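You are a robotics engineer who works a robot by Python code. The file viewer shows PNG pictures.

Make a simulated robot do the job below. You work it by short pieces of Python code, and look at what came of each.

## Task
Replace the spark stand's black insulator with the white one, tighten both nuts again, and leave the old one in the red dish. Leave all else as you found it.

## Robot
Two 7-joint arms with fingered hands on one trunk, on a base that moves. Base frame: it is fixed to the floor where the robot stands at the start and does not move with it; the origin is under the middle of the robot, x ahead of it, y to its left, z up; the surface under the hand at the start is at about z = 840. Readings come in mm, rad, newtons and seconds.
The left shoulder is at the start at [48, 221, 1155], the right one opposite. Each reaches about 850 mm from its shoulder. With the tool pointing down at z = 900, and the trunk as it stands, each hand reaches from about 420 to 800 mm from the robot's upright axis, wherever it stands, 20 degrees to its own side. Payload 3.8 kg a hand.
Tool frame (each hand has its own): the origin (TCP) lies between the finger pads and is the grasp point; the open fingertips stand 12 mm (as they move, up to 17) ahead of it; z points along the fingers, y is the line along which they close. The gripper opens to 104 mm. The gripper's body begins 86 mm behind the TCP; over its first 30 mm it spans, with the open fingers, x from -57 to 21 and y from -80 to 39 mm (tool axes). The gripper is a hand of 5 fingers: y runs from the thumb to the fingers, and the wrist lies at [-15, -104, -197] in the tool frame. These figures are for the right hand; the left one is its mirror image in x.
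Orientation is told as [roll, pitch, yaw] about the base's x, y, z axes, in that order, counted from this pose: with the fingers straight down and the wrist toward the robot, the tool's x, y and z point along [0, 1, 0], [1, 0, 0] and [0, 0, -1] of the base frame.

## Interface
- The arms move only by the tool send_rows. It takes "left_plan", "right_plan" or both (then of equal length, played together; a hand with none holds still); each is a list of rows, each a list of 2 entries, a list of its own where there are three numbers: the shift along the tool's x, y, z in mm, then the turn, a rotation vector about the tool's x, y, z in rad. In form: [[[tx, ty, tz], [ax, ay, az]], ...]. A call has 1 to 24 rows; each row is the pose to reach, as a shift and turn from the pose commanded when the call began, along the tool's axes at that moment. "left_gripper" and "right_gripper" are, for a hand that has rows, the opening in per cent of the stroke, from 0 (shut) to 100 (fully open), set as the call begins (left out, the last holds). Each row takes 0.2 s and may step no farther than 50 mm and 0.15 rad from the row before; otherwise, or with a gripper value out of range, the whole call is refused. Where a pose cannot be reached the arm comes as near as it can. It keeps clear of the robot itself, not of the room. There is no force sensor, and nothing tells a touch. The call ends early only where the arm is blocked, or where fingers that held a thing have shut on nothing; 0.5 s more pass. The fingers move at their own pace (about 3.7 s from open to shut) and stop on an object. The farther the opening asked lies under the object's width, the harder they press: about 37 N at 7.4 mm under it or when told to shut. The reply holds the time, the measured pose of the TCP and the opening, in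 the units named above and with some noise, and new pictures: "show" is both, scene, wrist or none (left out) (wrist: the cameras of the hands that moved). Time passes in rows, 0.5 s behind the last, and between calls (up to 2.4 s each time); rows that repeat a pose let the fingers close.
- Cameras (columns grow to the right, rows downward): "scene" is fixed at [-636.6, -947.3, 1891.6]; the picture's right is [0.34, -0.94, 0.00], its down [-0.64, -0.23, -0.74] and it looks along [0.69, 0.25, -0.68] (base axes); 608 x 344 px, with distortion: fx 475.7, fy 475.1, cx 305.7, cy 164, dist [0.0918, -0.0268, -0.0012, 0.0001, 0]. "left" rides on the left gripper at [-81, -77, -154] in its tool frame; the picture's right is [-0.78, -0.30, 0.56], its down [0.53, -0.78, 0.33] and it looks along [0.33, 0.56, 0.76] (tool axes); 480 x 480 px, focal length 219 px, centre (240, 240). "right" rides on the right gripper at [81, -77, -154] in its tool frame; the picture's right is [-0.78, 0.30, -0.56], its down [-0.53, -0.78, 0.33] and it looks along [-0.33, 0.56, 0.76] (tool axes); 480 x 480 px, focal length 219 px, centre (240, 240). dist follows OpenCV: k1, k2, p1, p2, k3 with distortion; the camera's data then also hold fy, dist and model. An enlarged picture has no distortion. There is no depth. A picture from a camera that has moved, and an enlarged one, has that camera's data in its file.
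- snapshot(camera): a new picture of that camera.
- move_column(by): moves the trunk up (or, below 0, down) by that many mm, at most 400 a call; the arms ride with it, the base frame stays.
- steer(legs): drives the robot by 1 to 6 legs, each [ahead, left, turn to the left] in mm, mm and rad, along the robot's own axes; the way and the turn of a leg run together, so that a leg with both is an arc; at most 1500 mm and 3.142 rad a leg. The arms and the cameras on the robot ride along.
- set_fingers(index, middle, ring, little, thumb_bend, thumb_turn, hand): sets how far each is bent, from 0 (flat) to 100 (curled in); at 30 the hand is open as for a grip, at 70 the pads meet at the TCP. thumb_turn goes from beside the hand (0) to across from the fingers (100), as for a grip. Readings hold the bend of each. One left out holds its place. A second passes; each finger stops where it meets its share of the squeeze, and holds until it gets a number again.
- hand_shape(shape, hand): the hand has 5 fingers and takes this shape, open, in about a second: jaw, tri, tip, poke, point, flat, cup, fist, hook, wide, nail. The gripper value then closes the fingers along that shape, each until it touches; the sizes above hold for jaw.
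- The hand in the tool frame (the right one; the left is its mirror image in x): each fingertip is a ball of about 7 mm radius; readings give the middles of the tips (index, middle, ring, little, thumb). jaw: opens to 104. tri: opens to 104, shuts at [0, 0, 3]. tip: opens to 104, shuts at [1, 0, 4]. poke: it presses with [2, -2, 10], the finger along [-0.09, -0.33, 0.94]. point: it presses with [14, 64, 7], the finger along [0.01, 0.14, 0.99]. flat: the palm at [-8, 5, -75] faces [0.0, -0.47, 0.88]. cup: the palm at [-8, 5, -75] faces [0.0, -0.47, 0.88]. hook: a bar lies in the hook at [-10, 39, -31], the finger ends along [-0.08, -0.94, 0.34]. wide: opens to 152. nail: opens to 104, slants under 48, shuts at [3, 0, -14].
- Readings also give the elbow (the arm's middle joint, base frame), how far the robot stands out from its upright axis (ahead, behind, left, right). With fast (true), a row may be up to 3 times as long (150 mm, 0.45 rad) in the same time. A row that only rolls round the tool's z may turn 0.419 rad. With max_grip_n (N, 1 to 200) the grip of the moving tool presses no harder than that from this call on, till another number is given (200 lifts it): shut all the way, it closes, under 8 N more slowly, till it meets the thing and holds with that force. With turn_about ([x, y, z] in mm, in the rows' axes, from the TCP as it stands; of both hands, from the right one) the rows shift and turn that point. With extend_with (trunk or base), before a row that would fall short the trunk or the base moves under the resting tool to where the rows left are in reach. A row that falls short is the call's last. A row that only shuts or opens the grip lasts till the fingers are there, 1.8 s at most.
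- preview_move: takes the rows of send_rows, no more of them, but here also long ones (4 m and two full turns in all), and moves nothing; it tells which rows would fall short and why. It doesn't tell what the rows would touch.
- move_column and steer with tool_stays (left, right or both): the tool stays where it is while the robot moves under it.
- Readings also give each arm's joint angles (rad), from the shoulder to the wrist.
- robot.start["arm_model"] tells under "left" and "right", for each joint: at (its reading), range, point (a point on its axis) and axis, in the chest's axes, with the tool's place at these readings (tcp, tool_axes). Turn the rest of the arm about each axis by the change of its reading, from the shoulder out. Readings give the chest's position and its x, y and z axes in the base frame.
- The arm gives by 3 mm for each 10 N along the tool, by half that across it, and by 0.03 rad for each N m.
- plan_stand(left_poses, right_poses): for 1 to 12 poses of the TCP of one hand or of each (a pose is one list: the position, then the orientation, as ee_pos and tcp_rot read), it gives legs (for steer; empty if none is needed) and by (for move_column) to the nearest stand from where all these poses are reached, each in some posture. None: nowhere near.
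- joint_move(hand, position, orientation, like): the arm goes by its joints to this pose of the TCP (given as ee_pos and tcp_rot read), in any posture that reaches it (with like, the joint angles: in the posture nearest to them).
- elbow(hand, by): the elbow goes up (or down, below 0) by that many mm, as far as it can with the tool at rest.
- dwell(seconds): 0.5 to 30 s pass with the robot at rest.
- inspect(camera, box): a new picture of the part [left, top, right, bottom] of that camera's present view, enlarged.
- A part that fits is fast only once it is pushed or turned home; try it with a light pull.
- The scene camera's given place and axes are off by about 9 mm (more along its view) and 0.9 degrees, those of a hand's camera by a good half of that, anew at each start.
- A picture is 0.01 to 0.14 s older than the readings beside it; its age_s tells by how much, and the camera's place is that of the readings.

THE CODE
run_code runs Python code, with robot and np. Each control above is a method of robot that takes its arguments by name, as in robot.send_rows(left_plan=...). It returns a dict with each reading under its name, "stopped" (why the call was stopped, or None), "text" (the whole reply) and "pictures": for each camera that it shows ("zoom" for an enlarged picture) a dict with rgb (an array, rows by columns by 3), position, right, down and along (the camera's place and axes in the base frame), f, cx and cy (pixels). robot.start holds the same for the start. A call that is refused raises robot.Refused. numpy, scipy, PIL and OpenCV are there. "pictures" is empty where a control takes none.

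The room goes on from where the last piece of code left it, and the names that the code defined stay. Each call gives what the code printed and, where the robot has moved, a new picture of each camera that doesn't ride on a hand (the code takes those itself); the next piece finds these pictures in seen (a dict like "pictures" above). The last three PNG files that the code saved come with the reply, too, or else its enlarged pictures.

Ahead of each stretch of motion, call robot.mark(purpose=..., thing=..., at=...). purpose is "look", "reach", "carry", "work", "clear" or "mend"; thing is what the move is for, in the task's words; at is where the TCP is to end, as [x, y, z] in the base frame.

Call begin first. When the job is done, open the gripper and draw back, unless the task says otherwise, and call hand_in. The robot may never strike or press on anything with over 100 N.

Request:
begin()

```text
The code runs in /workdir/runs/start0.
time: 0.0
left_ee_pos: [491.3, -75.2, 1101.3]
left_tcp_rot: [0.0, 0.0, -0.001]
left_grip_width: 103.7
left_shape: jaw
left_bend: [30.0, 30.0, 30.0, 30.0, 30.0, 97.0]
left_fingertips: [[-6.1, 58.5, 3.2], [10.7, 58.3, 3.9], [27.9, 60.3, -0.4], [43.0, 57.5, -19.2], [-0.3, -58.3, 1.5]]
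left_joint angles: [1.562, 0.073, -1.012, 1.658, 0.747, -1.972, 1.173]
left_elbow: [339.5, 218.2, 1133.3]
right_ee_pos: [369.4, -405.4, 1071.7]
right_tcp_rot: [-0.001, -0.001, 0.002]
right_grip_width: 103.5
right_shape: jaw
right_bend: [30.0, 30.0, 30.0, 30.0, 30.0, 97.0]
right_fingertips: [[5.7, 57.8, 3.4], [-11.8, 59.1, 3.8], [-27.4, 59.7, -0.2], [-43.5, 57.5, -18.5], [-0.3, -58.8, 2.1]]
right_joint angles: [0.953, 2.262, -0.682, 2.274, 1.923, -0.84, 0.26]
right_elbow: [-61.9, -457.9, 1291.6]
trunk travel left (down, up): [-232.0, 224.0]
robot x, y, heading: [-0.3, -2.1, -0.001]
stands out: [567.0, 329.0, 295.0, 529.0]
chest position: [8.7, 0.3, 1160.2]
chest axes: [[0.9911, 0.0, -0.1328], [0.0, 1.0, 0.0001], [0.1328, -0.0001, 0.9911]]
at 0 s; pictures: scene
```

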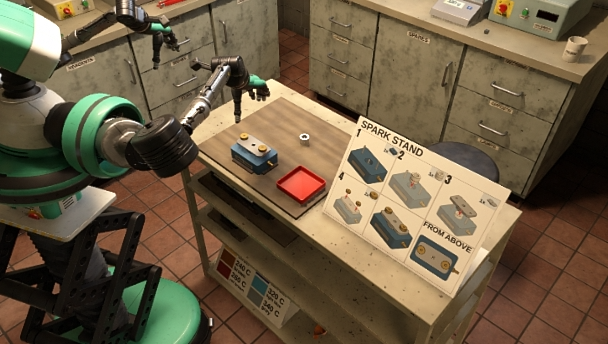

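```python
from PIL import Image
import json
print(robot.start.keys())
print(robot.start['pictures'].keys())
def save(p,name):
    Image.fromarray(np.asarray(p['rgb']).astype(np.uint8)).save(name)
r=robot.inspect(camera='scene',box=[215,115,335,215]); z1=r['pictures']['zoom']; save(z1,'a.png'); print(r['text']); print({k:v for k,v in z1.items() if k!='rgb'}, z1['rgb'].shape)
r=robot.inspect(camera='scene',box=[320,110,520,300]); save(r['pictures']['zoom'],'b.png')
r=robot.inspect(camera='scene',box=[225,125,285,180]); z2=r['pictures']['zoom']; save(z2,'c.png')
```

```text
dict_keys(['stopped', 'text', 'time', 'left_ee_pos', 'left_tcp_rot', 'left_grip_width', 'left_shape', 'left_bend', 'left_fingertips', 'left_joint angles', 'left_elbow', 'right_ee_pos', 'right_tcp_rot', 'right_grip_width', 'right_shape', 'right_bend', 'right_fingertips', 'right_joint angles', 'right_elbow', 'trunk travel left (down, up)', 'robot x, y, heading', 'stands out', 'chest position', 'chest axes', 'pictures', 'arm_model'])
dict_keys(['scene', 'right', 'left'])
3.46 times; it has an f, cx and cy of its own
{'position': array([-636.6, -947.3, 1891.6]), 'right': array([ 0.3387, -0.9409,  0.    ]), 'down': array([-0.6355, -0.2287, -0.7374]), 'along': array([ 0.6938,  0.2497, -0.6754]), 'f': 1644.8, 'cx': 409.6, 'cy': 169.1, 'age_s': 0.029} (346, 608, 3)
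at 0 s; pictures: a.png, b.png, c.png
```

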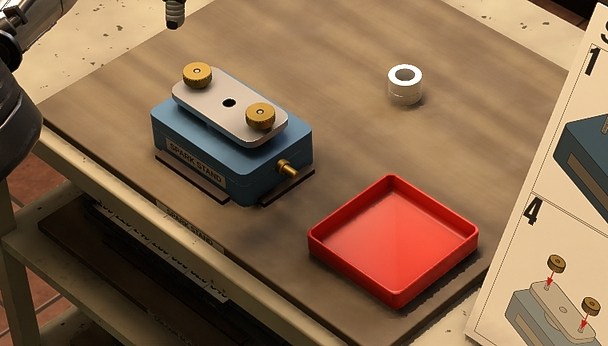

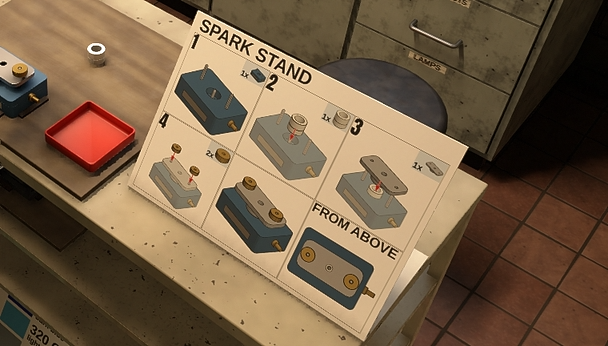

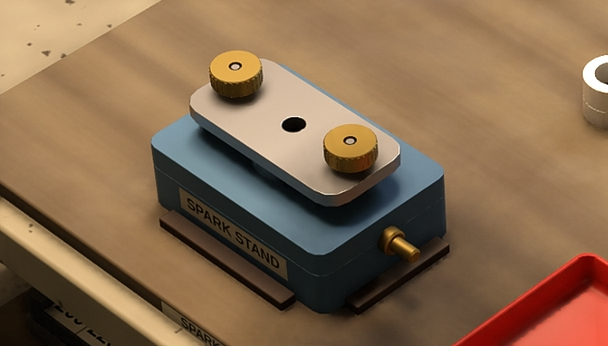

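```python
ims=[]
for box in ([345,135,395,190],[385,150,450,210],[430,175,495,235],[330,175,380,230]):
    r=robot.inspect(camera='scene',box=box); ims.append(r['pictures']['zoom']['rgb'])
Image.fromarray(np.vstack([np.hstack(ims[:2]),np.hstack(ims[2:])])).save('a.png')
pl=robot.snapshot(camera='left')['pictures']['left']; pr=robot.snapshot(camera='right')['pictures']['right']
Image.fromarray(np.hstack([pl['rgb'],pr['rgb']])).save('b.png')
print({k:v for k,v in pl.items() if k!='rgb'}); print({k:v for k,v in pr.items() if k!='rgb'})
print(robot.start['arm_model'])
print([m for m in dir(robot) if not m.startswith('_')])
```

```text
{'position': array([ 414.6, -156.8, 1255. ]), 'right': array([-0.2964, -0.7764, -0.5562]), 'down': array([-0.777 ,  0.5347, -0.3323]), 'along': array([ 0.5554,  0.3337, -0.7617]), 'f': 218.7, 'cx': 240.0, 'cy': 240.0, 'age_s': 0.042}
{'position': array([ 291.7, -325.8, 1226.7]), 'right': array([ 0.2962, -0.7756,  0.5574]), 'down': array([-0.777 , -0.5351, -0.3316]), 'along': array([ 0.5555, -0.3347, -0.7612]), 'f': 218.7, 'cx': 240.0, 'cy': 240.0, 'age_s': 0.026}
{'left': {'at': [1.56207, 0.07383, -1.01194, 1.65719, 0.74752, -1.97135, 1.17269], 'range': [[-1.15192, 2.96706], [-0.40143, 2.56563], [-2.56563, 2.56563], [0.03491, 2.51327], [-2.86234, 2.86234], [-2.00713, 2.00713], [-3.00197, 3.00197]], 'point': [[39.7, 152.2, 0.2], [39.7, 221.2, 0.2], [127.1, 227.7, -0.5], [332.9, 217.8, 13.4], [360.5, 128.7, 70.0], [356.2, -60.6, 187.8], [394.8, -60.6, 148.7]], 'axis': [[0.0, -1.0, 0.0001], [0.0085, 0.0001, 1.0], [-0.9972, -0.0737, 0.0085], [0.0319, -0.5288, -0.8481], [0.0193, 0.8487, -0.5285], [-0.656, -0.3881, -0.6473], [-0.7023, -0.0002, 0.7119]], 'slides': [False, False, False, False, False, False, False], 'tcp': [485.8, -75.6, 6.1], 'tool_axes':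 [[-0.0005, 1.0, -0.0002], [0.9912, 0.0006, 0.1324], [0.1324, -0.0001, -0.9912]]}, 'right': {'at': [0.95347, 2.26247, -0.68207, 2.27364, 1.92423, -0.8395, 0.2597], 'range': [[-1.15192, 2.96706], [-0.40143, 2.56563], [-2.56563, 2.56563], [0.03491, 2.51327], [-2.86234, 2.86234], [-2.00713, 2.00713], [-3.00197, 3.00197]], 'point': [[39.7, -151.9, 0.3], [39.7, -221.0, 0.3], [-5.8, -288.4, 32.6], [-87.2, -457.8, 118.5], [20.2, -462.8, 136.7], [239.0, -420.2, 143.4], [277.7, -420.2, 104.3]], 'axis': [[0.0, -1.0, 0.0001], [-0.5786, -0.0001, -0.8156], [-0.5202, -0.7702, 0.3691], [-0.1229, 0.4952, 0.86], [0.9811, 0.191, 0.0302], [0.1827, -0.9665, 0.1802], [0.7026, 0.0001, -0.7116]], 'slides': [False, False, False, False, False, False, False], 'tcp': [368.8, -405.1, -38.2], 'tool_axes': [[0.0, 1.0, 0.0001], [0.9911, 0.0, 0.1328], [0.1328, 0.0001, -0.9911]]}}
['Refused', 'start']
at 0 s; pictures: a.png, b.png
```

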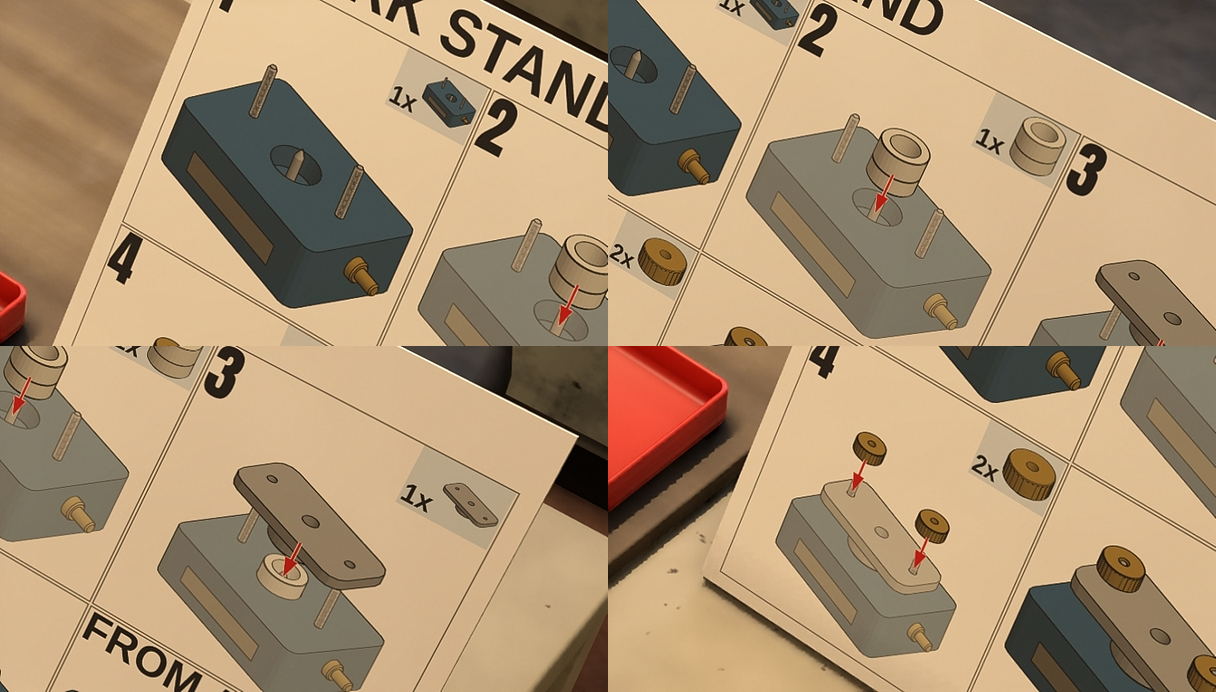

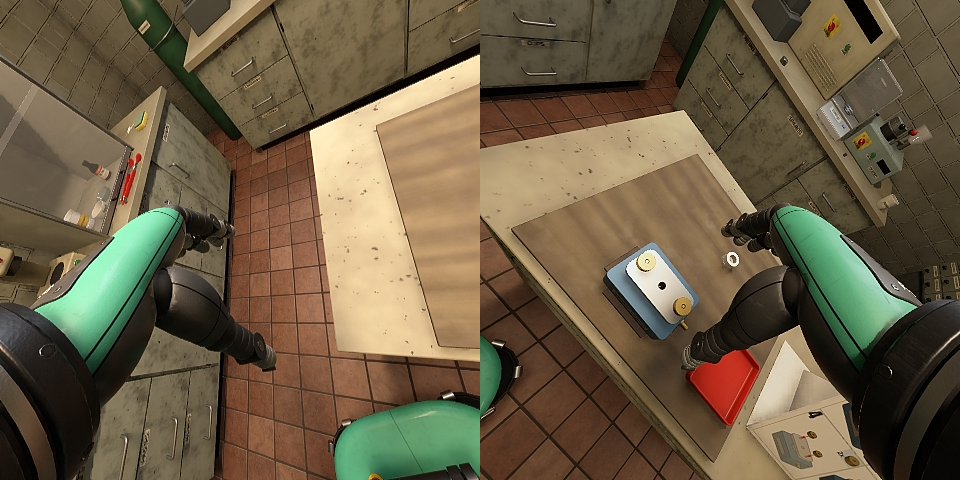

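```python
r=robot.inspect(camera='right',box=[115,235,225,345]); h1=r['pictures']['zoom']; print(r['text']); print({k:v for k,v in h1.items() if k!='rgb'})
def up(p,name,s=2):
    im=Image.fromarray(p['rgb']); im.resize((im.width*s,im.height*s),Image.BICUBIC).save(name)
up(h1,'a.png')
r=robot.inspect(camera='right',box=[210,220,290,300]); h2=r['pictures']['zoom']; print({k:v for k,v in h2.items() if k!='rgb'}); up(h2,'b.png')
up(z2,'c.png'); print({k:v for k,v in z2.items() if k!='rgb'})
```

```text
4.36 times; it has an f, cx and cy of its own
{'position': array([ 291.7, -325.8, 1226.7]), 'right': array([ 0.2962, -0.7756,  0.5574]), 'down': array([-0.777 , -0.5351, -0.3316]), 'along': array([ 0.5555, -0.3347, -0.7612]), 'f': 954.3, 'cx': 545.5, 'cy': 21.8, 'age_s': 0.026}
{'position': array([ 291.7, -325.8, 1226.7]), 'right': array([ 0.2962, -0.7756,  0.5574]), 'down': array([-0.777 , -0.5351, -0.3316]), 'along': array([ 0.5555, -0.3347, -0.7612]), 'f': 1312.2, 'cx': 180.0, 'cy': 120.0, 'age_s': 0.026}
{'position': array([-636.6, -947.3, 1891.6]), 'right': array([ 0.3387, -0.9409,  0.    ]), 'down': array([-0.6355, -0.2287, -0.7374]), 'along': array([ 0.6938,  0.2497, -0.6754]), 'f': 2988.0, 'cx': 621.7, 'cy': 244.9, 'age_s': 0.029}
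at 0 s; pictures: a.png, b.png, c.png
```

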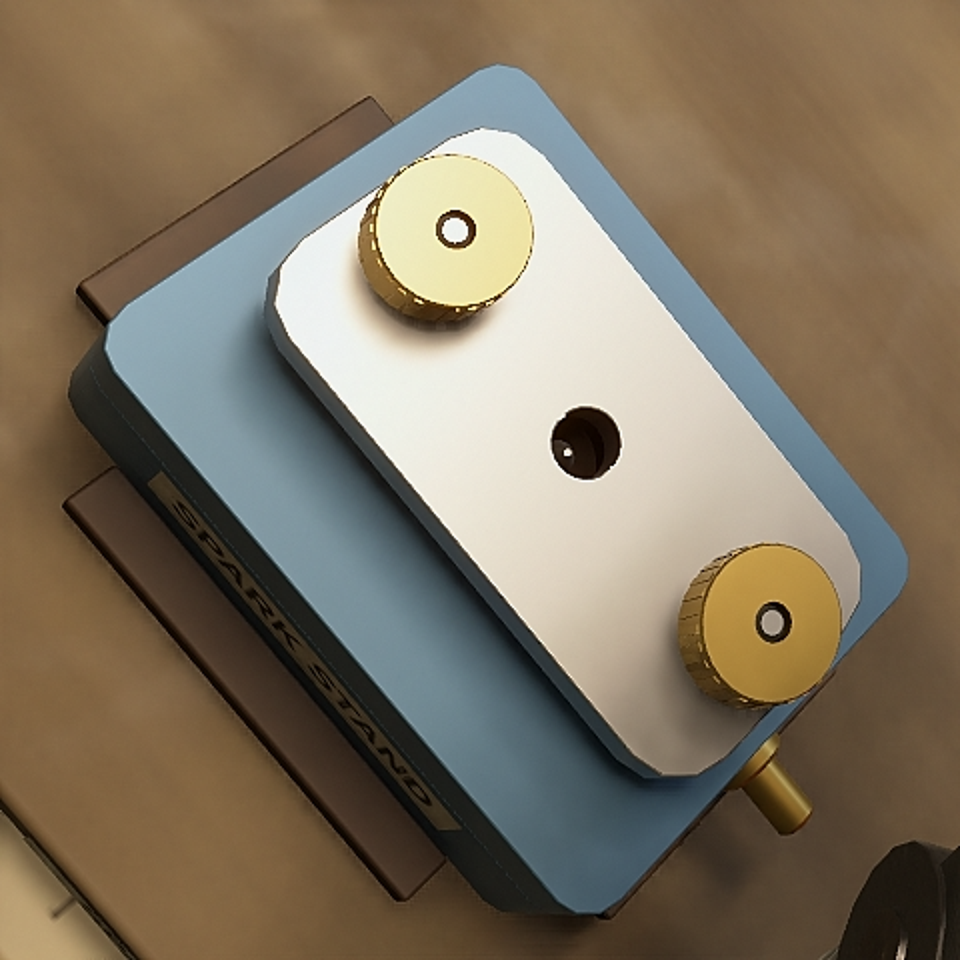

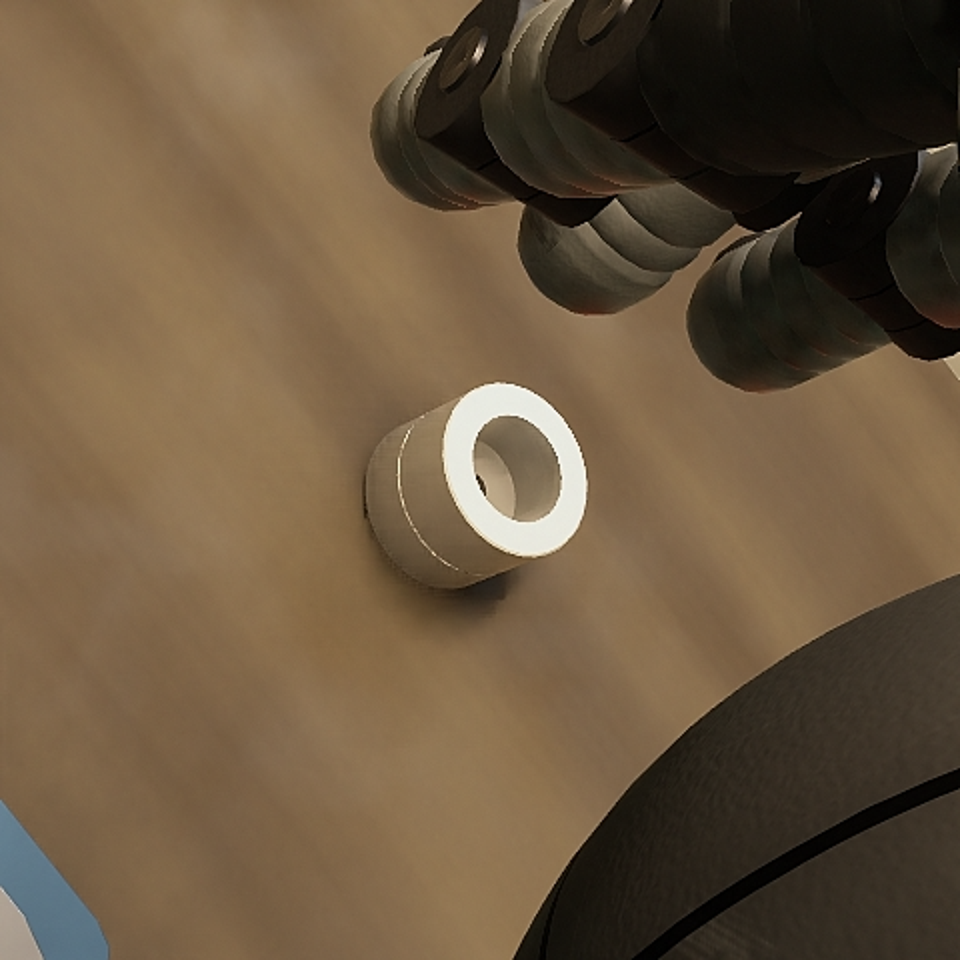

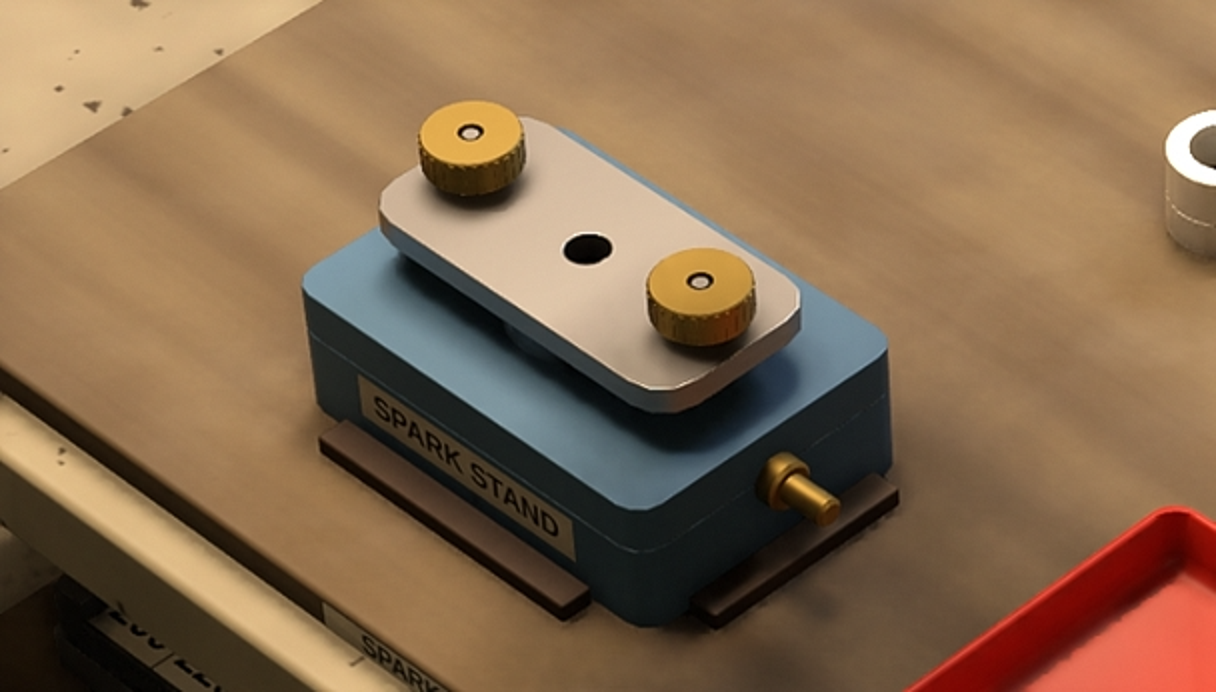

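```python
def ray(p,u,v,s=1):
    u=u/s; v=v/s
    d=np.array(p['along'])+np.array(p['right'])*(u-p['cx'])/p['f']+np.array(p['down'])*(v-p['cy'])/p['f']
    return np.array(p['position'],float), d/np.linalg.norm(d)
def tri(*rays):
    A=np.zeros((3,3)); b=np.zeros(3)
    for o,d in rays:
        M=np.eye(3)-np.outer(d,d); A+=M; b+=M@o
    x=np.linalg.solve(A,b)
    return x,[round(float(np.linalg.norm(np.cross(x-o,d))),2) for o,d in rays]
def atz(r,z):
    o,d=r; return o+d*(z-o[2])/d[2]
def proj(p,X,s=1):
    d=np.array(X,float)-np.array(p['position']); zc=d@np.array(p['along'])
    return np.array([p['cx']+p['f']*(d@np.array(p['right']))/zc, p['cy']+p['f']*(d@np.array(p['down']))/zc]).T*s
np.set_printoptions(precision=2,suppress=True,linewidth=160)
print('A',tri(ray(h1,455,229,2),ray(z2,470,132,2)))
print('B',tri(ray(h1,773,622,2),ray(z2,700,280,2)))
print('hole',tri(ray(h1,586,442,2),ray(z2,588,248,2)))
print('W',tri(ray(h2,516,469,2),ray(z1,405,75)))
print('strip corner',tri(ray(h1,63,504,2),ray(z2,319,436,2)))
print('strip corner2',tri(ray(h1,404,899,2),ray(z2,562,604,2)))
print('base corner',tri(ray(h1,112,325,2),ray(z2,303,280,2)))
print('base corner',tri(ray(h1,905,570,2),ray(z2,887,343,2)))
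```

```text
A (array([ 405.13, -363.99,  935.7 ]), [0.12, 0.12])
B (array([ 375.74, -439.78,  931.65]), [0.46, 0.46])
hole (array([ 390.88, -401.77,  919.31]), [0.23, 0.23])
W (array([ 525.51, -523.1 ,  879.9 ]), [2.08, 2.08])
strip corner (array([ 356.59, -339.21,  866.35]), [1.45, 1.45])
strip corner2 (array([ 323.94, -421.76,  862.71]), [1.1, 1.1])
base corner (array([ 376.53, -329.11,  900.26]), [1.83, 1.83])
base corner (array([ 406.61, -475.05,  895.55]), [1.01, 1.01])
at 0 s; pictures: none, as the robot has not moved
```

```python
from scipy.spatial.transform import Rotation as Rot
R0=np.array([[0,1,0],[1,0,0],[0,0,-1]],float).T
def Rrpy(rpy): return Rot.from_euler('xyz',rpy).as_matrix()@R0
def Ryaw(deg): return Rrpy([0,0,np.radians(deg)])
def rpy(R): return Rot.from_matrix(R@R0.T).as_euler('xyz')
rs=[robot.snapshot(camera='right') for i in range(5)]
print(rs[0].keys()); print(rs[0]['text'])
for r in rs: 
    p=r['pictures']['right']; print(r.get('right_ee_pos'),r.get('right_tcp_rot'),p['position'],p['along']*1000)
cmdP=np.array(robot.start['right_ee_pos']); cmdR=Ryaw(0)
def row(P,R,P0=None,Rr=None):
    P0=cmdP if P0 is None else P0; Rr=cmdR if Rr is None else Rr
    return [list(map(float,Rr.T@(np.array(P)-P0))), list(map(float,Rot.from_matrix(Rr.T@R).as_rotvec()))]
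for nm,N in (('A',[405,-364,935]),('B',[376,-440,935])):
    for sg in (1,-1):
        rows=[row(N,Ryaw(sg*a)) for a in range(0,300,15)]
        r=robot.preview_move(right_plan=rows); print(nm,sg,r['text'])
```

```text
dict_keys(['stopped', 'text', 'taken', 'pictures'])
taken
None None [ 291.7 -325.8 1226.7] [ 555.5 -334.7 -761.2]
None None [ 291.7 -325.8 1226.7] [ 555.5 -334.7 -761.2]
None None [ 291.7 -325.8 1226.7] [ 555.5 -334.7 -761.2]
None None [ 291.7 -325.8 1226.7] [ 555.5 -334.7 -761.2]
None None [ 291.7 -325.8 1226.7] [ 555.5 -334.7 -761.2]
A 1 right hand would fall short: row 14, 15 (row 14: joint 2, 7 at its end (1 is at the shoulder); short by 2.0 mm and 0.244 rad; another posture of the arm reaches the last pose; with extend_with the robot looks for a place from which the rows are in reach)
right fingertips at the last pose, as now bent (base frame): [[426.0, -418.0, 933.0], [409.0, -424.0, 932.0], [393.0, -428.0, 936.0], [378.0, -430.0, 955.0], [389.0, -307.0, 934.0]]
A -1 right hand would fall short: row 12, 13, 14 (row 12: joint 2, 7 at its end (1 is at the shoulder); short by 1.0 mm and 0.279 rad; another posture of the arm reaches the last pose; with extend_with the robot looks for a place from which the rows are in reach)
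right fingertips at the last pose, as now bent (base frame): [[414.0, -306.0, 933.0], [431.0, -310.0, 932.0], [447.0, -314.0, 936.0], [461.0, -320.0, 955.0], [389.0, -421.0, 934.0]]
B 1 right hand would fall short: row 14, 15 (row 14: joint 3, 7 at its end (1 is at the shoulder); short by 0.0 mm and 0.314 rad; another posture of the arm reaches the last pose; with extend_with the robot looks for a place from which the rows are in reach)
right fingertips at the last pose, as now bent (base frame): [[397.0, -494.0, 933.0], [380.0, -500.0, 932.0], [364.0, -504.0, 936.0], [349.0, -506.0, 955.0], [360.0, -383.0, 934.0]]
B -1 right hand would fall short: row 13 (row 13: joint 2, 7 at its end (1 is at the shoulder); short by 1.0 mm and 0.105 rad; another posture of the arm reaches the last pose; with extend_with the robot looks for a place from which the rows are in reach)
right fingertips at the last pose, as now bent (base frame): [[385.0, -382.0, 933.0], [402.0, -386.0, 932.0], [418.0, -390.0, 936.0], [432.0, -396.0, 955.0], [360.0, -497.0, 934.0]]
at 0 s; pictures: scene
```

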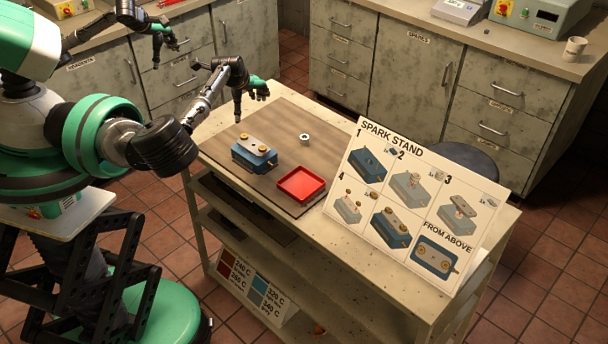

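```python
import cv2
sc=robot.inspect(camera='scene',box=[170,60,400,240])['pictures']['zoom']; up(sc,'a.png')
h3=robot.inspect(camera='right',box=[180,310,350,480])['pictures']['zoom']; up(h3,'b.png')
h4=robot.inspect(camera='right',box=[280,400,360,480])['pictures']['zoom']
z4=robot.inspect(camera='scene',box=[365,200,465,285])['pictures']['zoom']
z5=robot.inspect(camera='scene',box=[365,200,420,255])['pictures']['zoom']
im=Image.new('RGB',(1100,700)); im.paste(Image.fromarray(h4['rgb']),(0,0)); im.paste(Image.fromarray(z4['rgb']),(485,0)); im.paste(Image.fromarray(z5['rgb']),(485,350)); im.save('c.png')
```

```text
at 0 s; pictures: a.png, b.png, c.png
```

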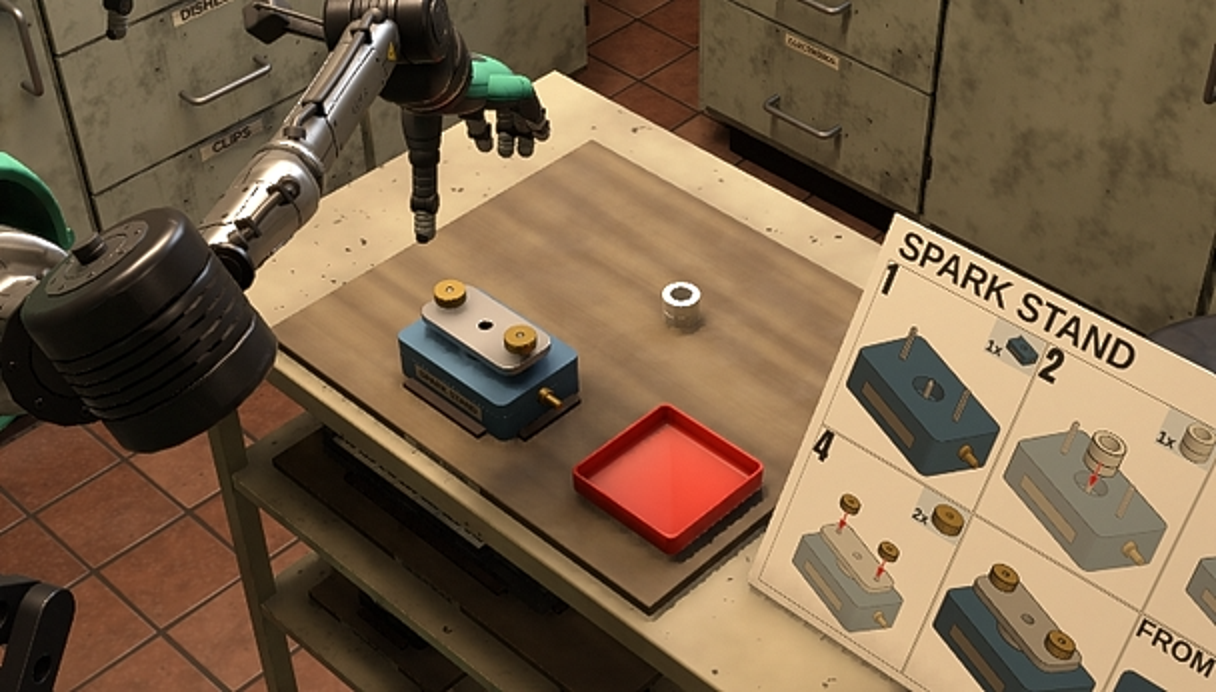

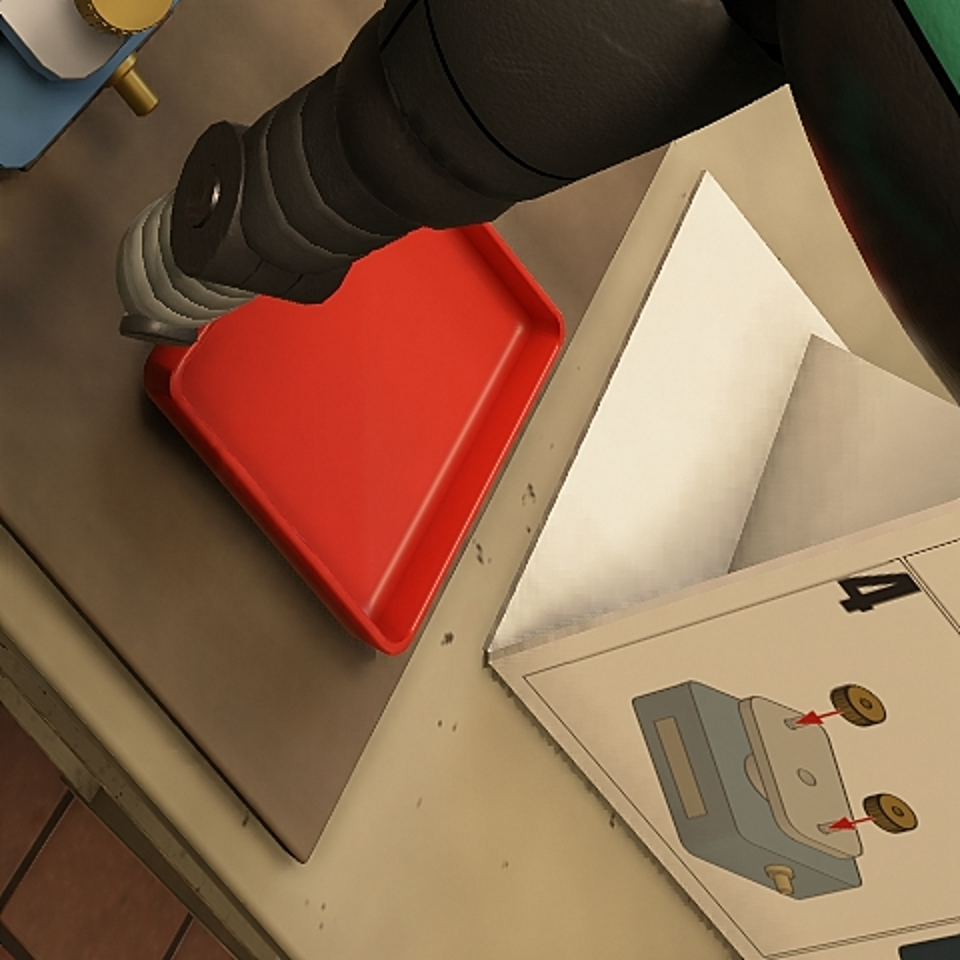

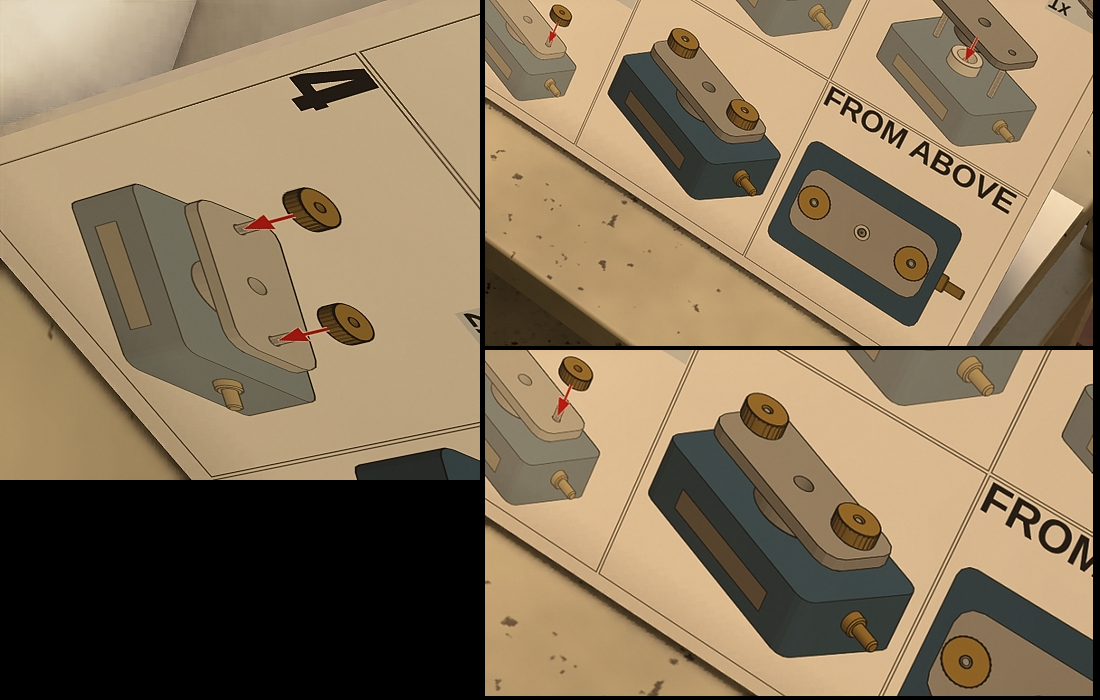

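```python
for nm,a,b in (('mat',(650,607),(305,860)),('cardBL',(750,586),(490,665)),('dish1',(672,537),(395,650)),('dish2',(762,468),(563,330)),('dish3',(575,472),(172,385)),('card mid',(826,425),(900,558))):
    print(nm,tri(ray(sc,*a,2),ray(h3,*b,2)))
bl=tri(ray(sc,750,586,2),ray(h3,490,665,2))[0]; 
b2=tri(ray(sc,758,581,2),ray(h3,525,677,2))[0]; md=tri(ray(sc,826,425,2),ray(h3,900,558,2))[0]
print('cardTL',tri((bl,(md-b2)/np.linalg.norm(md-b2)),ray(sc,897,213,2)))
for uv in ((592,140),(272,330)): print('mat',atz(ray(sc,*uv,2),855))
print('dish',atz(ray(sc,668,470,2),868))
# fingertips in the hand camera
f1=robot.inspect(camera='right',box=[175,315,255,395])['pictures']['zoom']
f2=robot.inspect(camera='right',box=[225,190,305,270])['pictures']['zoom']
P=np.array(robot.start['right_ee_pos']); R=Rrpy(robot.start['right_tcp_rot'])
def over(p,pts,s=2,rad=None):
    im=np.array(Image.fromarray(p['rgb']).resize((p['rgb'].shape[1]*s,p['rgb'].shape[0]*s),Image.BICUBIC))
    for X in pts:
        u=proj(p,X,s); cv2.drawMarker(im,tuple(int(round(a)) for a in u),(0,255,0),cv2.MARKER_CROSS,10,1)
        if rad: cv2.circle(im,tuple(int(round(a)) for a in u),int(rad*p['f']*s/((X-p['position'])@p['along'])),(0,255,0),1)
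    return im
tips=[P+R@np.array(t) for t in robot.start['right_fingertips']]
Image.fromarray(over(f1,tips,2,7)).save('a.png'); Image.fromarray(over(f2,tips,2,7)).save('b.png')
s3=robot.inspect(camera='scene',box=[215,72,285,129])['pictures']['zoom']; Image.fromarray(over(s3,tips,2,7)).save('c.png')
```

```text
mat (array([ 208.72, -615.37,  849.07]), [1.31, 1.31])
cardBL (array([ 261.39, -676.65,  840.01]), [0.82, 0.82])
dish1 (array([ 260.66, -613.  ,  871.75]), [0.15, 0.15])
dish2 (array([ 355.3 , -654.16,  871.28]), [0.03, 0.03])
dish3 (array([ 299.72, -517.45,  873.09]), [0.45, 0.45])
card mid (array([ 324.45, -710.21,  961.36]), [1.77, 1.77])
cardTL (array([ 407.89, -735.59, 1103.72]), [3.99, 3.99])
mat [ 753.62 -347.74  855.  ]
mat [ 389.15 -193.4   855.  ]
dish [ 331.03 -583.69  868.  ]
at 0 s; pictures: a.png, b.png, c.png
```

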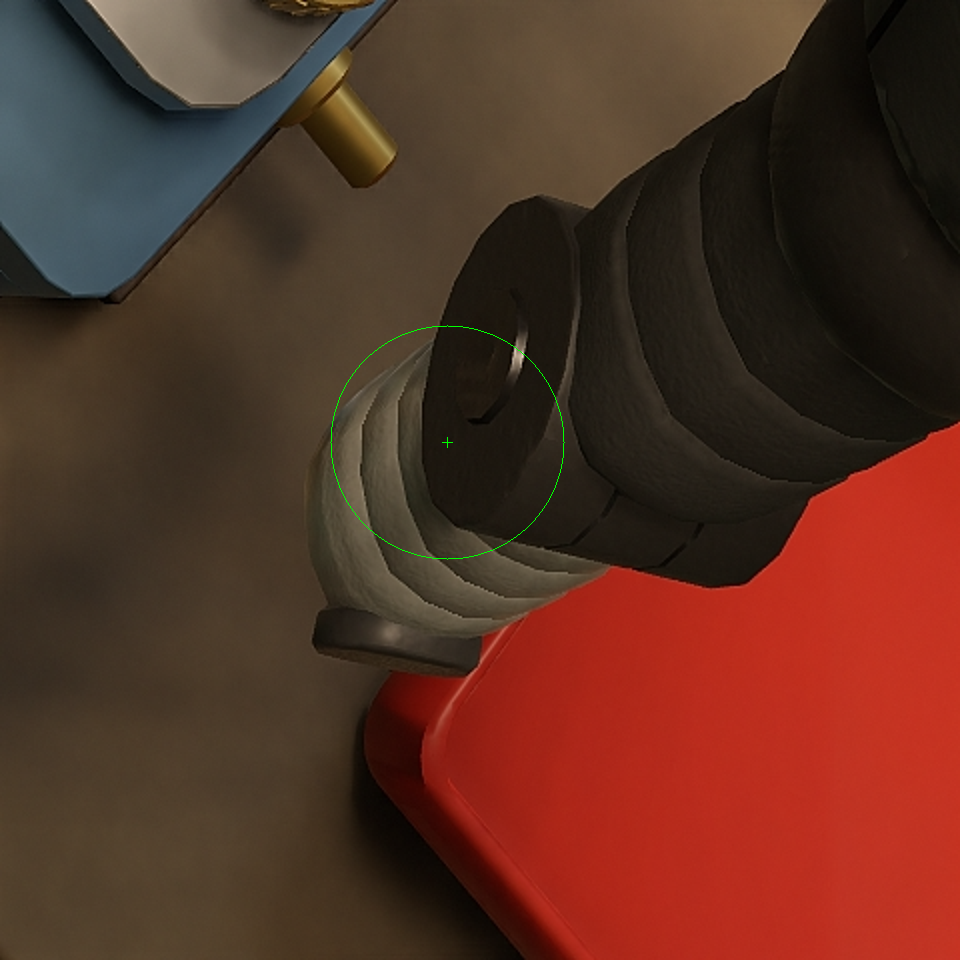

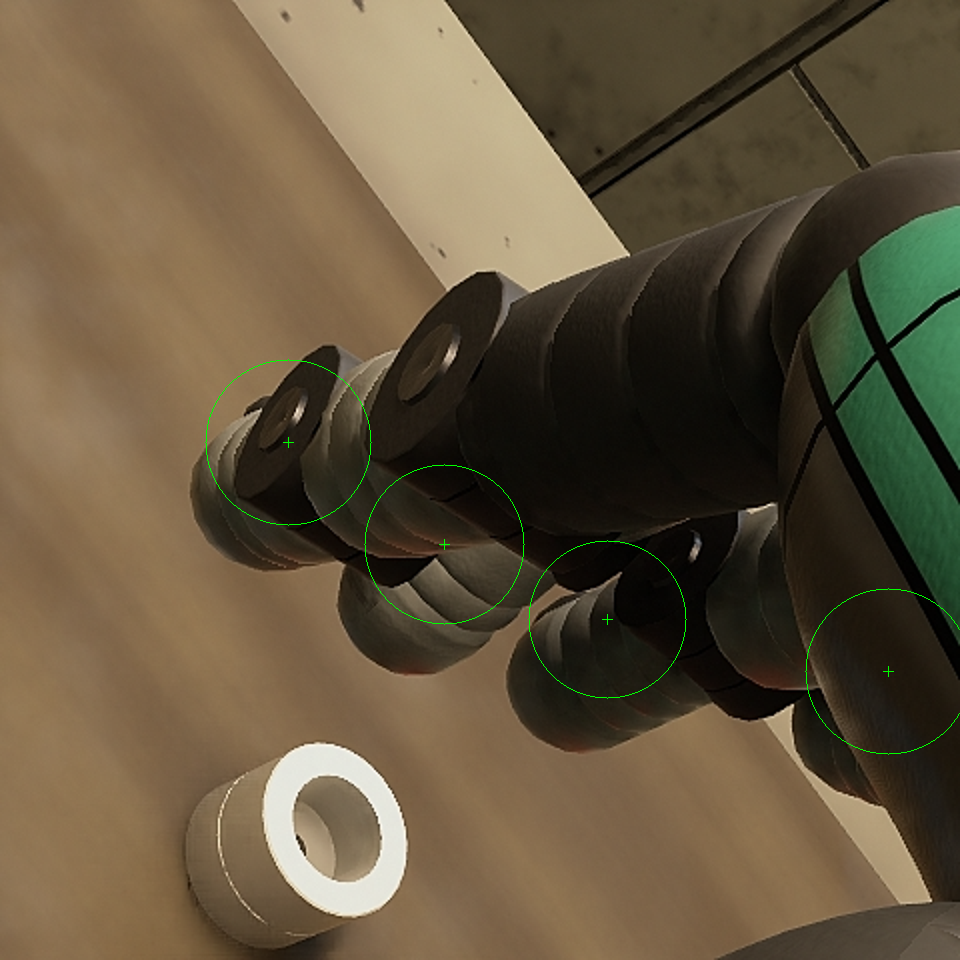

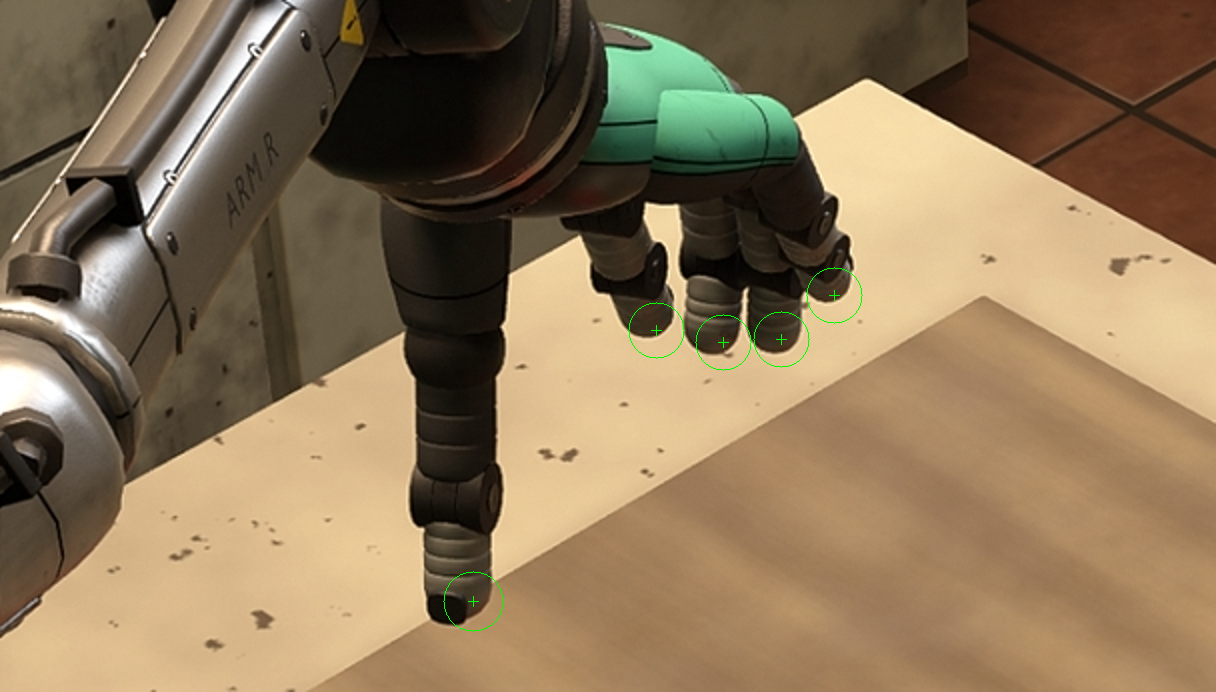

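```python
LOG=[]
def cam2tool(p):
    # tool pose implied by the picture's camera data
    C=np.array([p['right'],p['down'],p['along']]).T
    R=C@CM.T; U,_,Vt=np.linalg.svd(R); R=U@Vt
    return np.array(p['position'])-R@np.array([81,-77,-154.]),R
CM=R0.T@np.array([pr['right'],pr['down'],pr['along']]).T
cmdYaw=0.0
def rep(r):
    global last,lastpic
    last=r
    lastpic=robot.snapshot(camera='right')['pictures']['right']
    Pc,Rc=cam2tool(lastpic)
    LOG.append(dict(cmdP=cmdP.copy(),cmdR=cmdR.copy(),yaw=cmdYaw,r={k:v for k,v in r.items() if k!='pictures'},Pc=Pc,Rc=Rc))
    print('t',r['time'],'stop',r['stopped'],'| cmd',cmdP,round(cmdYaw,1),'| meas',r['right_ee_pos'],np.degrees(r['right_tcp_rot']),'| cam',Pc,np.degrees(rpy(Rc)))
    print('  w',r['right_grip_width'],'tips',r['right_fingertips'],'bend',r['right_bend'],'\n  q',r['right_joint angles'],'elb',r['right_elbow'],'chest',r['chest position'])
def send(poses,grip=None,**kw):
    """poses: list of (P,yaw_deg) or (P,yaw,R)"""
    global cmdP,cmdR,cmdYaw
    Rs=[p[2] if len(p)>2 else Ryaw(p[1]) for p in poses]
    rows=[row(p[0],R) for p,R in zip(poses,Rs)]
    if grip is not None: kw['right_gripper']=grip
    r=robot.send_rows(right_plan=rows,**kw)
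    cmdP=np.array(poses[-1][0],float); cmdYaw=poses[-1][1]; cmdR=Rs[-1]
    rep(r)
    if r['stopped']: print(r['text'])
    return r
def ease(n):
    t=np.arange(1,n+1)/n
    return 0.5*t+0.5*(3*t**2-2*t**3)
def seg(P,yaw,n,frm=None):
    P0,y0=(cmdP,cmdYaw) if frm is None else frm[:2]
    P0=np.array(P0,float); P=np.array(P,float)
    return [(P0+(P-P0)*s,y0+(yaw-y0)*s) for s in ease(n)]
def zoom(X,half=40,cam='right'):
    p=robot.snapshot(camera=cam)['pictures'][cam]
    u=proj(p,X); W,H=p['rgb'].shape[1],p['rgb'].shape[0]
    u=np.clip(u,half,[W-half,H-half]); u=np.round(u)
    return robot.inspect(camera=cam,box=[int(u[0]-half),int(u[1]-half),int(u[0]+half),int(u[1]+half)])['pictures']['zoom']
A0=np.array([405,-364,934.]); B0=np.array([376,-440,933.]); H0=np.array([391,-402,919.]); W0=np.array([525.5,-523,880.])
V=[{k:zoom(X) for k,X in (('A',A0),('B',B0),('H',H0),('W',W0))}]
robot.mark(purpose='reach',thing='left nut of the spark stand',at=[405,-364,932])
r=robot.hand_shape(shape='tri',hand='right'); rep(r)
send(seg([396,-375,1020],-42,7),grip=48)
V.append({k:zoom(X) for k,X in (('A',A0),('B',B0),('H',H0),('W',W0))})
def sheet(ps,name,cols=2):
    ims=[p['rgb'] if isinstance(p,dict) else p for p in ps]
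    h=max(i.shape[0] for i in ims); w=max(i.shape[1] for i in ims)
    o=Image.new('RGB',(w*cols,h*((len(ims)+cols-1)//cols)))
    for k,i in enumerate(ims): o.paste(Image.fromarray(i),((k%cols)*w,(k//cols)*h))
    o.save(name)
sheet([V[1]['A'],V[1]['B'],V[1]['W'],lastpic],'a.png')
```

```text
t 0.9 stop None | cmd [ 369.4 -405.4 1071.7] 0.0 | meas [369.3, -405.4, 1071.7] [-0.06 -0.06  0.11] | cam [ 368.62 -406.82 1072.72] [-0.   -0.01 -0.01]
  w 102.5 tips [[7.3, 57.4, 2.8], [-8.8, 58.6, 4.4], [-25.0, -7.6, -49.7], [-35.7, -8.6, -55.7], [-0.3, -58.8, 2.1]] bend [31.0, 30.0, 92.0, 92.0, 30.0, 97.0] 
  q [0.953, 2.262, -0.682, 2.274, 1.923, -0.84, 0.26] elb [-61.9, -457.9, 1291.6] chest [8.6, 0.3, 1160.2]
t 2.8 stop None | cmd [ 396. -375. 1020.] -42.0 | meas [396.7, -375.3, 1020.4] [  0.06  -0.11 -42.23] | cam [ 396.35 -376.22 1020.87] [  0.03  -0.08 -42.2 ]
  w 48.1 tips [[9.4, 32.3, 4.0], [-8.7, 32.3, 3.4], [-24.8, -6.9, -55.2], [-35.7, -8.4, -61.9], [-0.1, -32.0, 2.7]] bend [51.0, 51.0, 95.0, 96.0, 53.0, 100.0] 
  q [0.384, 2.246, -0.227, 2.393, 1.384, -1.079, 1.604] elb [32.6, -455.5, 1336.1] chest [8.8, 0.4, 1160.2]
at 3 s; pictures: scene, a.png
```

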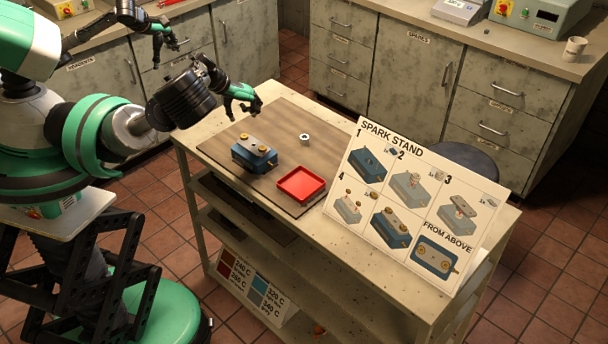

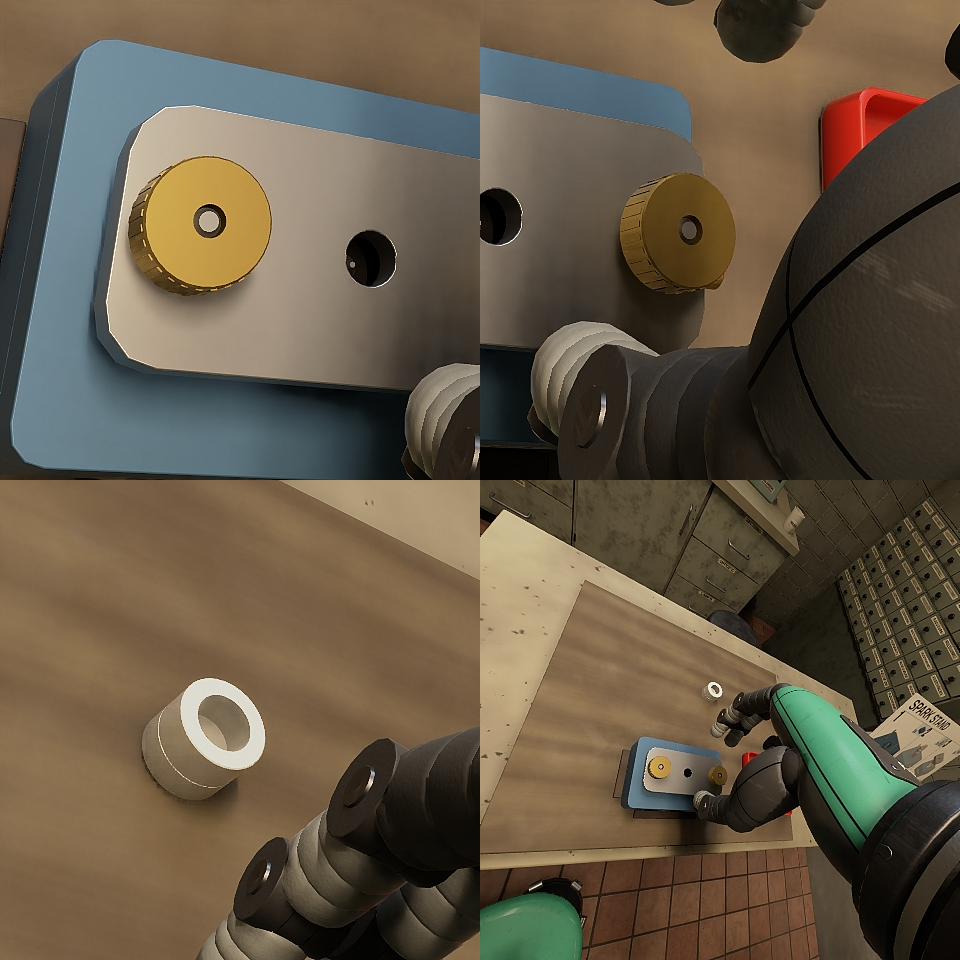

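```python
def tipsW(L=None):
    L=LOG[-1] if L is None else L
    return [L['Pc']+L['Rc']@np.array(t) for t in L['r']['right_fingertips']]
t=tipsW(); F=[dict(f=zoom(t[0]),t=zoom(t[4]),L=LOG[-1],s=zoom(cmdP,29,'scene'))]
def prev(poses):
    r=robot.preview_move(right_plan=[row(p[0],Ryaw(p[1])) for p in poses]); print(r['text'].split('\n')[0]); return r
ps=seg([405,-364,975],-85,7); r=prev(ps); print(r.keys())
if 'fall short' not in r['text'].split('\n')[0] or 'no row' in r['text']:
    send(ps,grip=40)
    V.append({k:zoom(X) for k,X in (('A',A0),('B',B0),('H',H0),('W',W0))})
    t=tipsW(); F.append(dict(f=zoom(t[0]),t=zoom(t[4]),L=LOG[-1],s=zoom(cmdP-[0,0,20],29,'scene')))
    sheet([V[2]['A'],V[2]['B'],V[2]['W'],lastpic],'a.png'); up(F[-1]['s'],'b.png')
```

```text
every row is in reach
dict_keys(['stopped', 'text', 'every row is in reach', 'right fingertips at the last pose, as now bent (base frame)', 'pictures'])
t 4.7 stop None | cmd [ 405. -364.  975.] -85.0 | meas [406.6, -364.2, 975.6] [ -0.11   0.17 -85.08] | cam [ 406.18 -364.51  976.51] [ -0.09   0.24 -84.96]
  w 41.6 tips [[9.0, 27.8, 3.4], [-8.7, 27.7, 4.6], [-25.4, -6.5, -55.6], [-37.2, -8.0, -60.9], [-0.3, -27.9, 2.3]] bend [54.0, 54.0, 95.0, 96.0, 53.0, 100.0] 
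  q [-0.251, 2.283, 0.264, 2.197, 1.534, -1.485, 2.377] elb [147.0, -435.5, 1328.6] chest [8.9, -0.2, 1160.2]
at 5 s; pictures: scene, a.png, b.png
```

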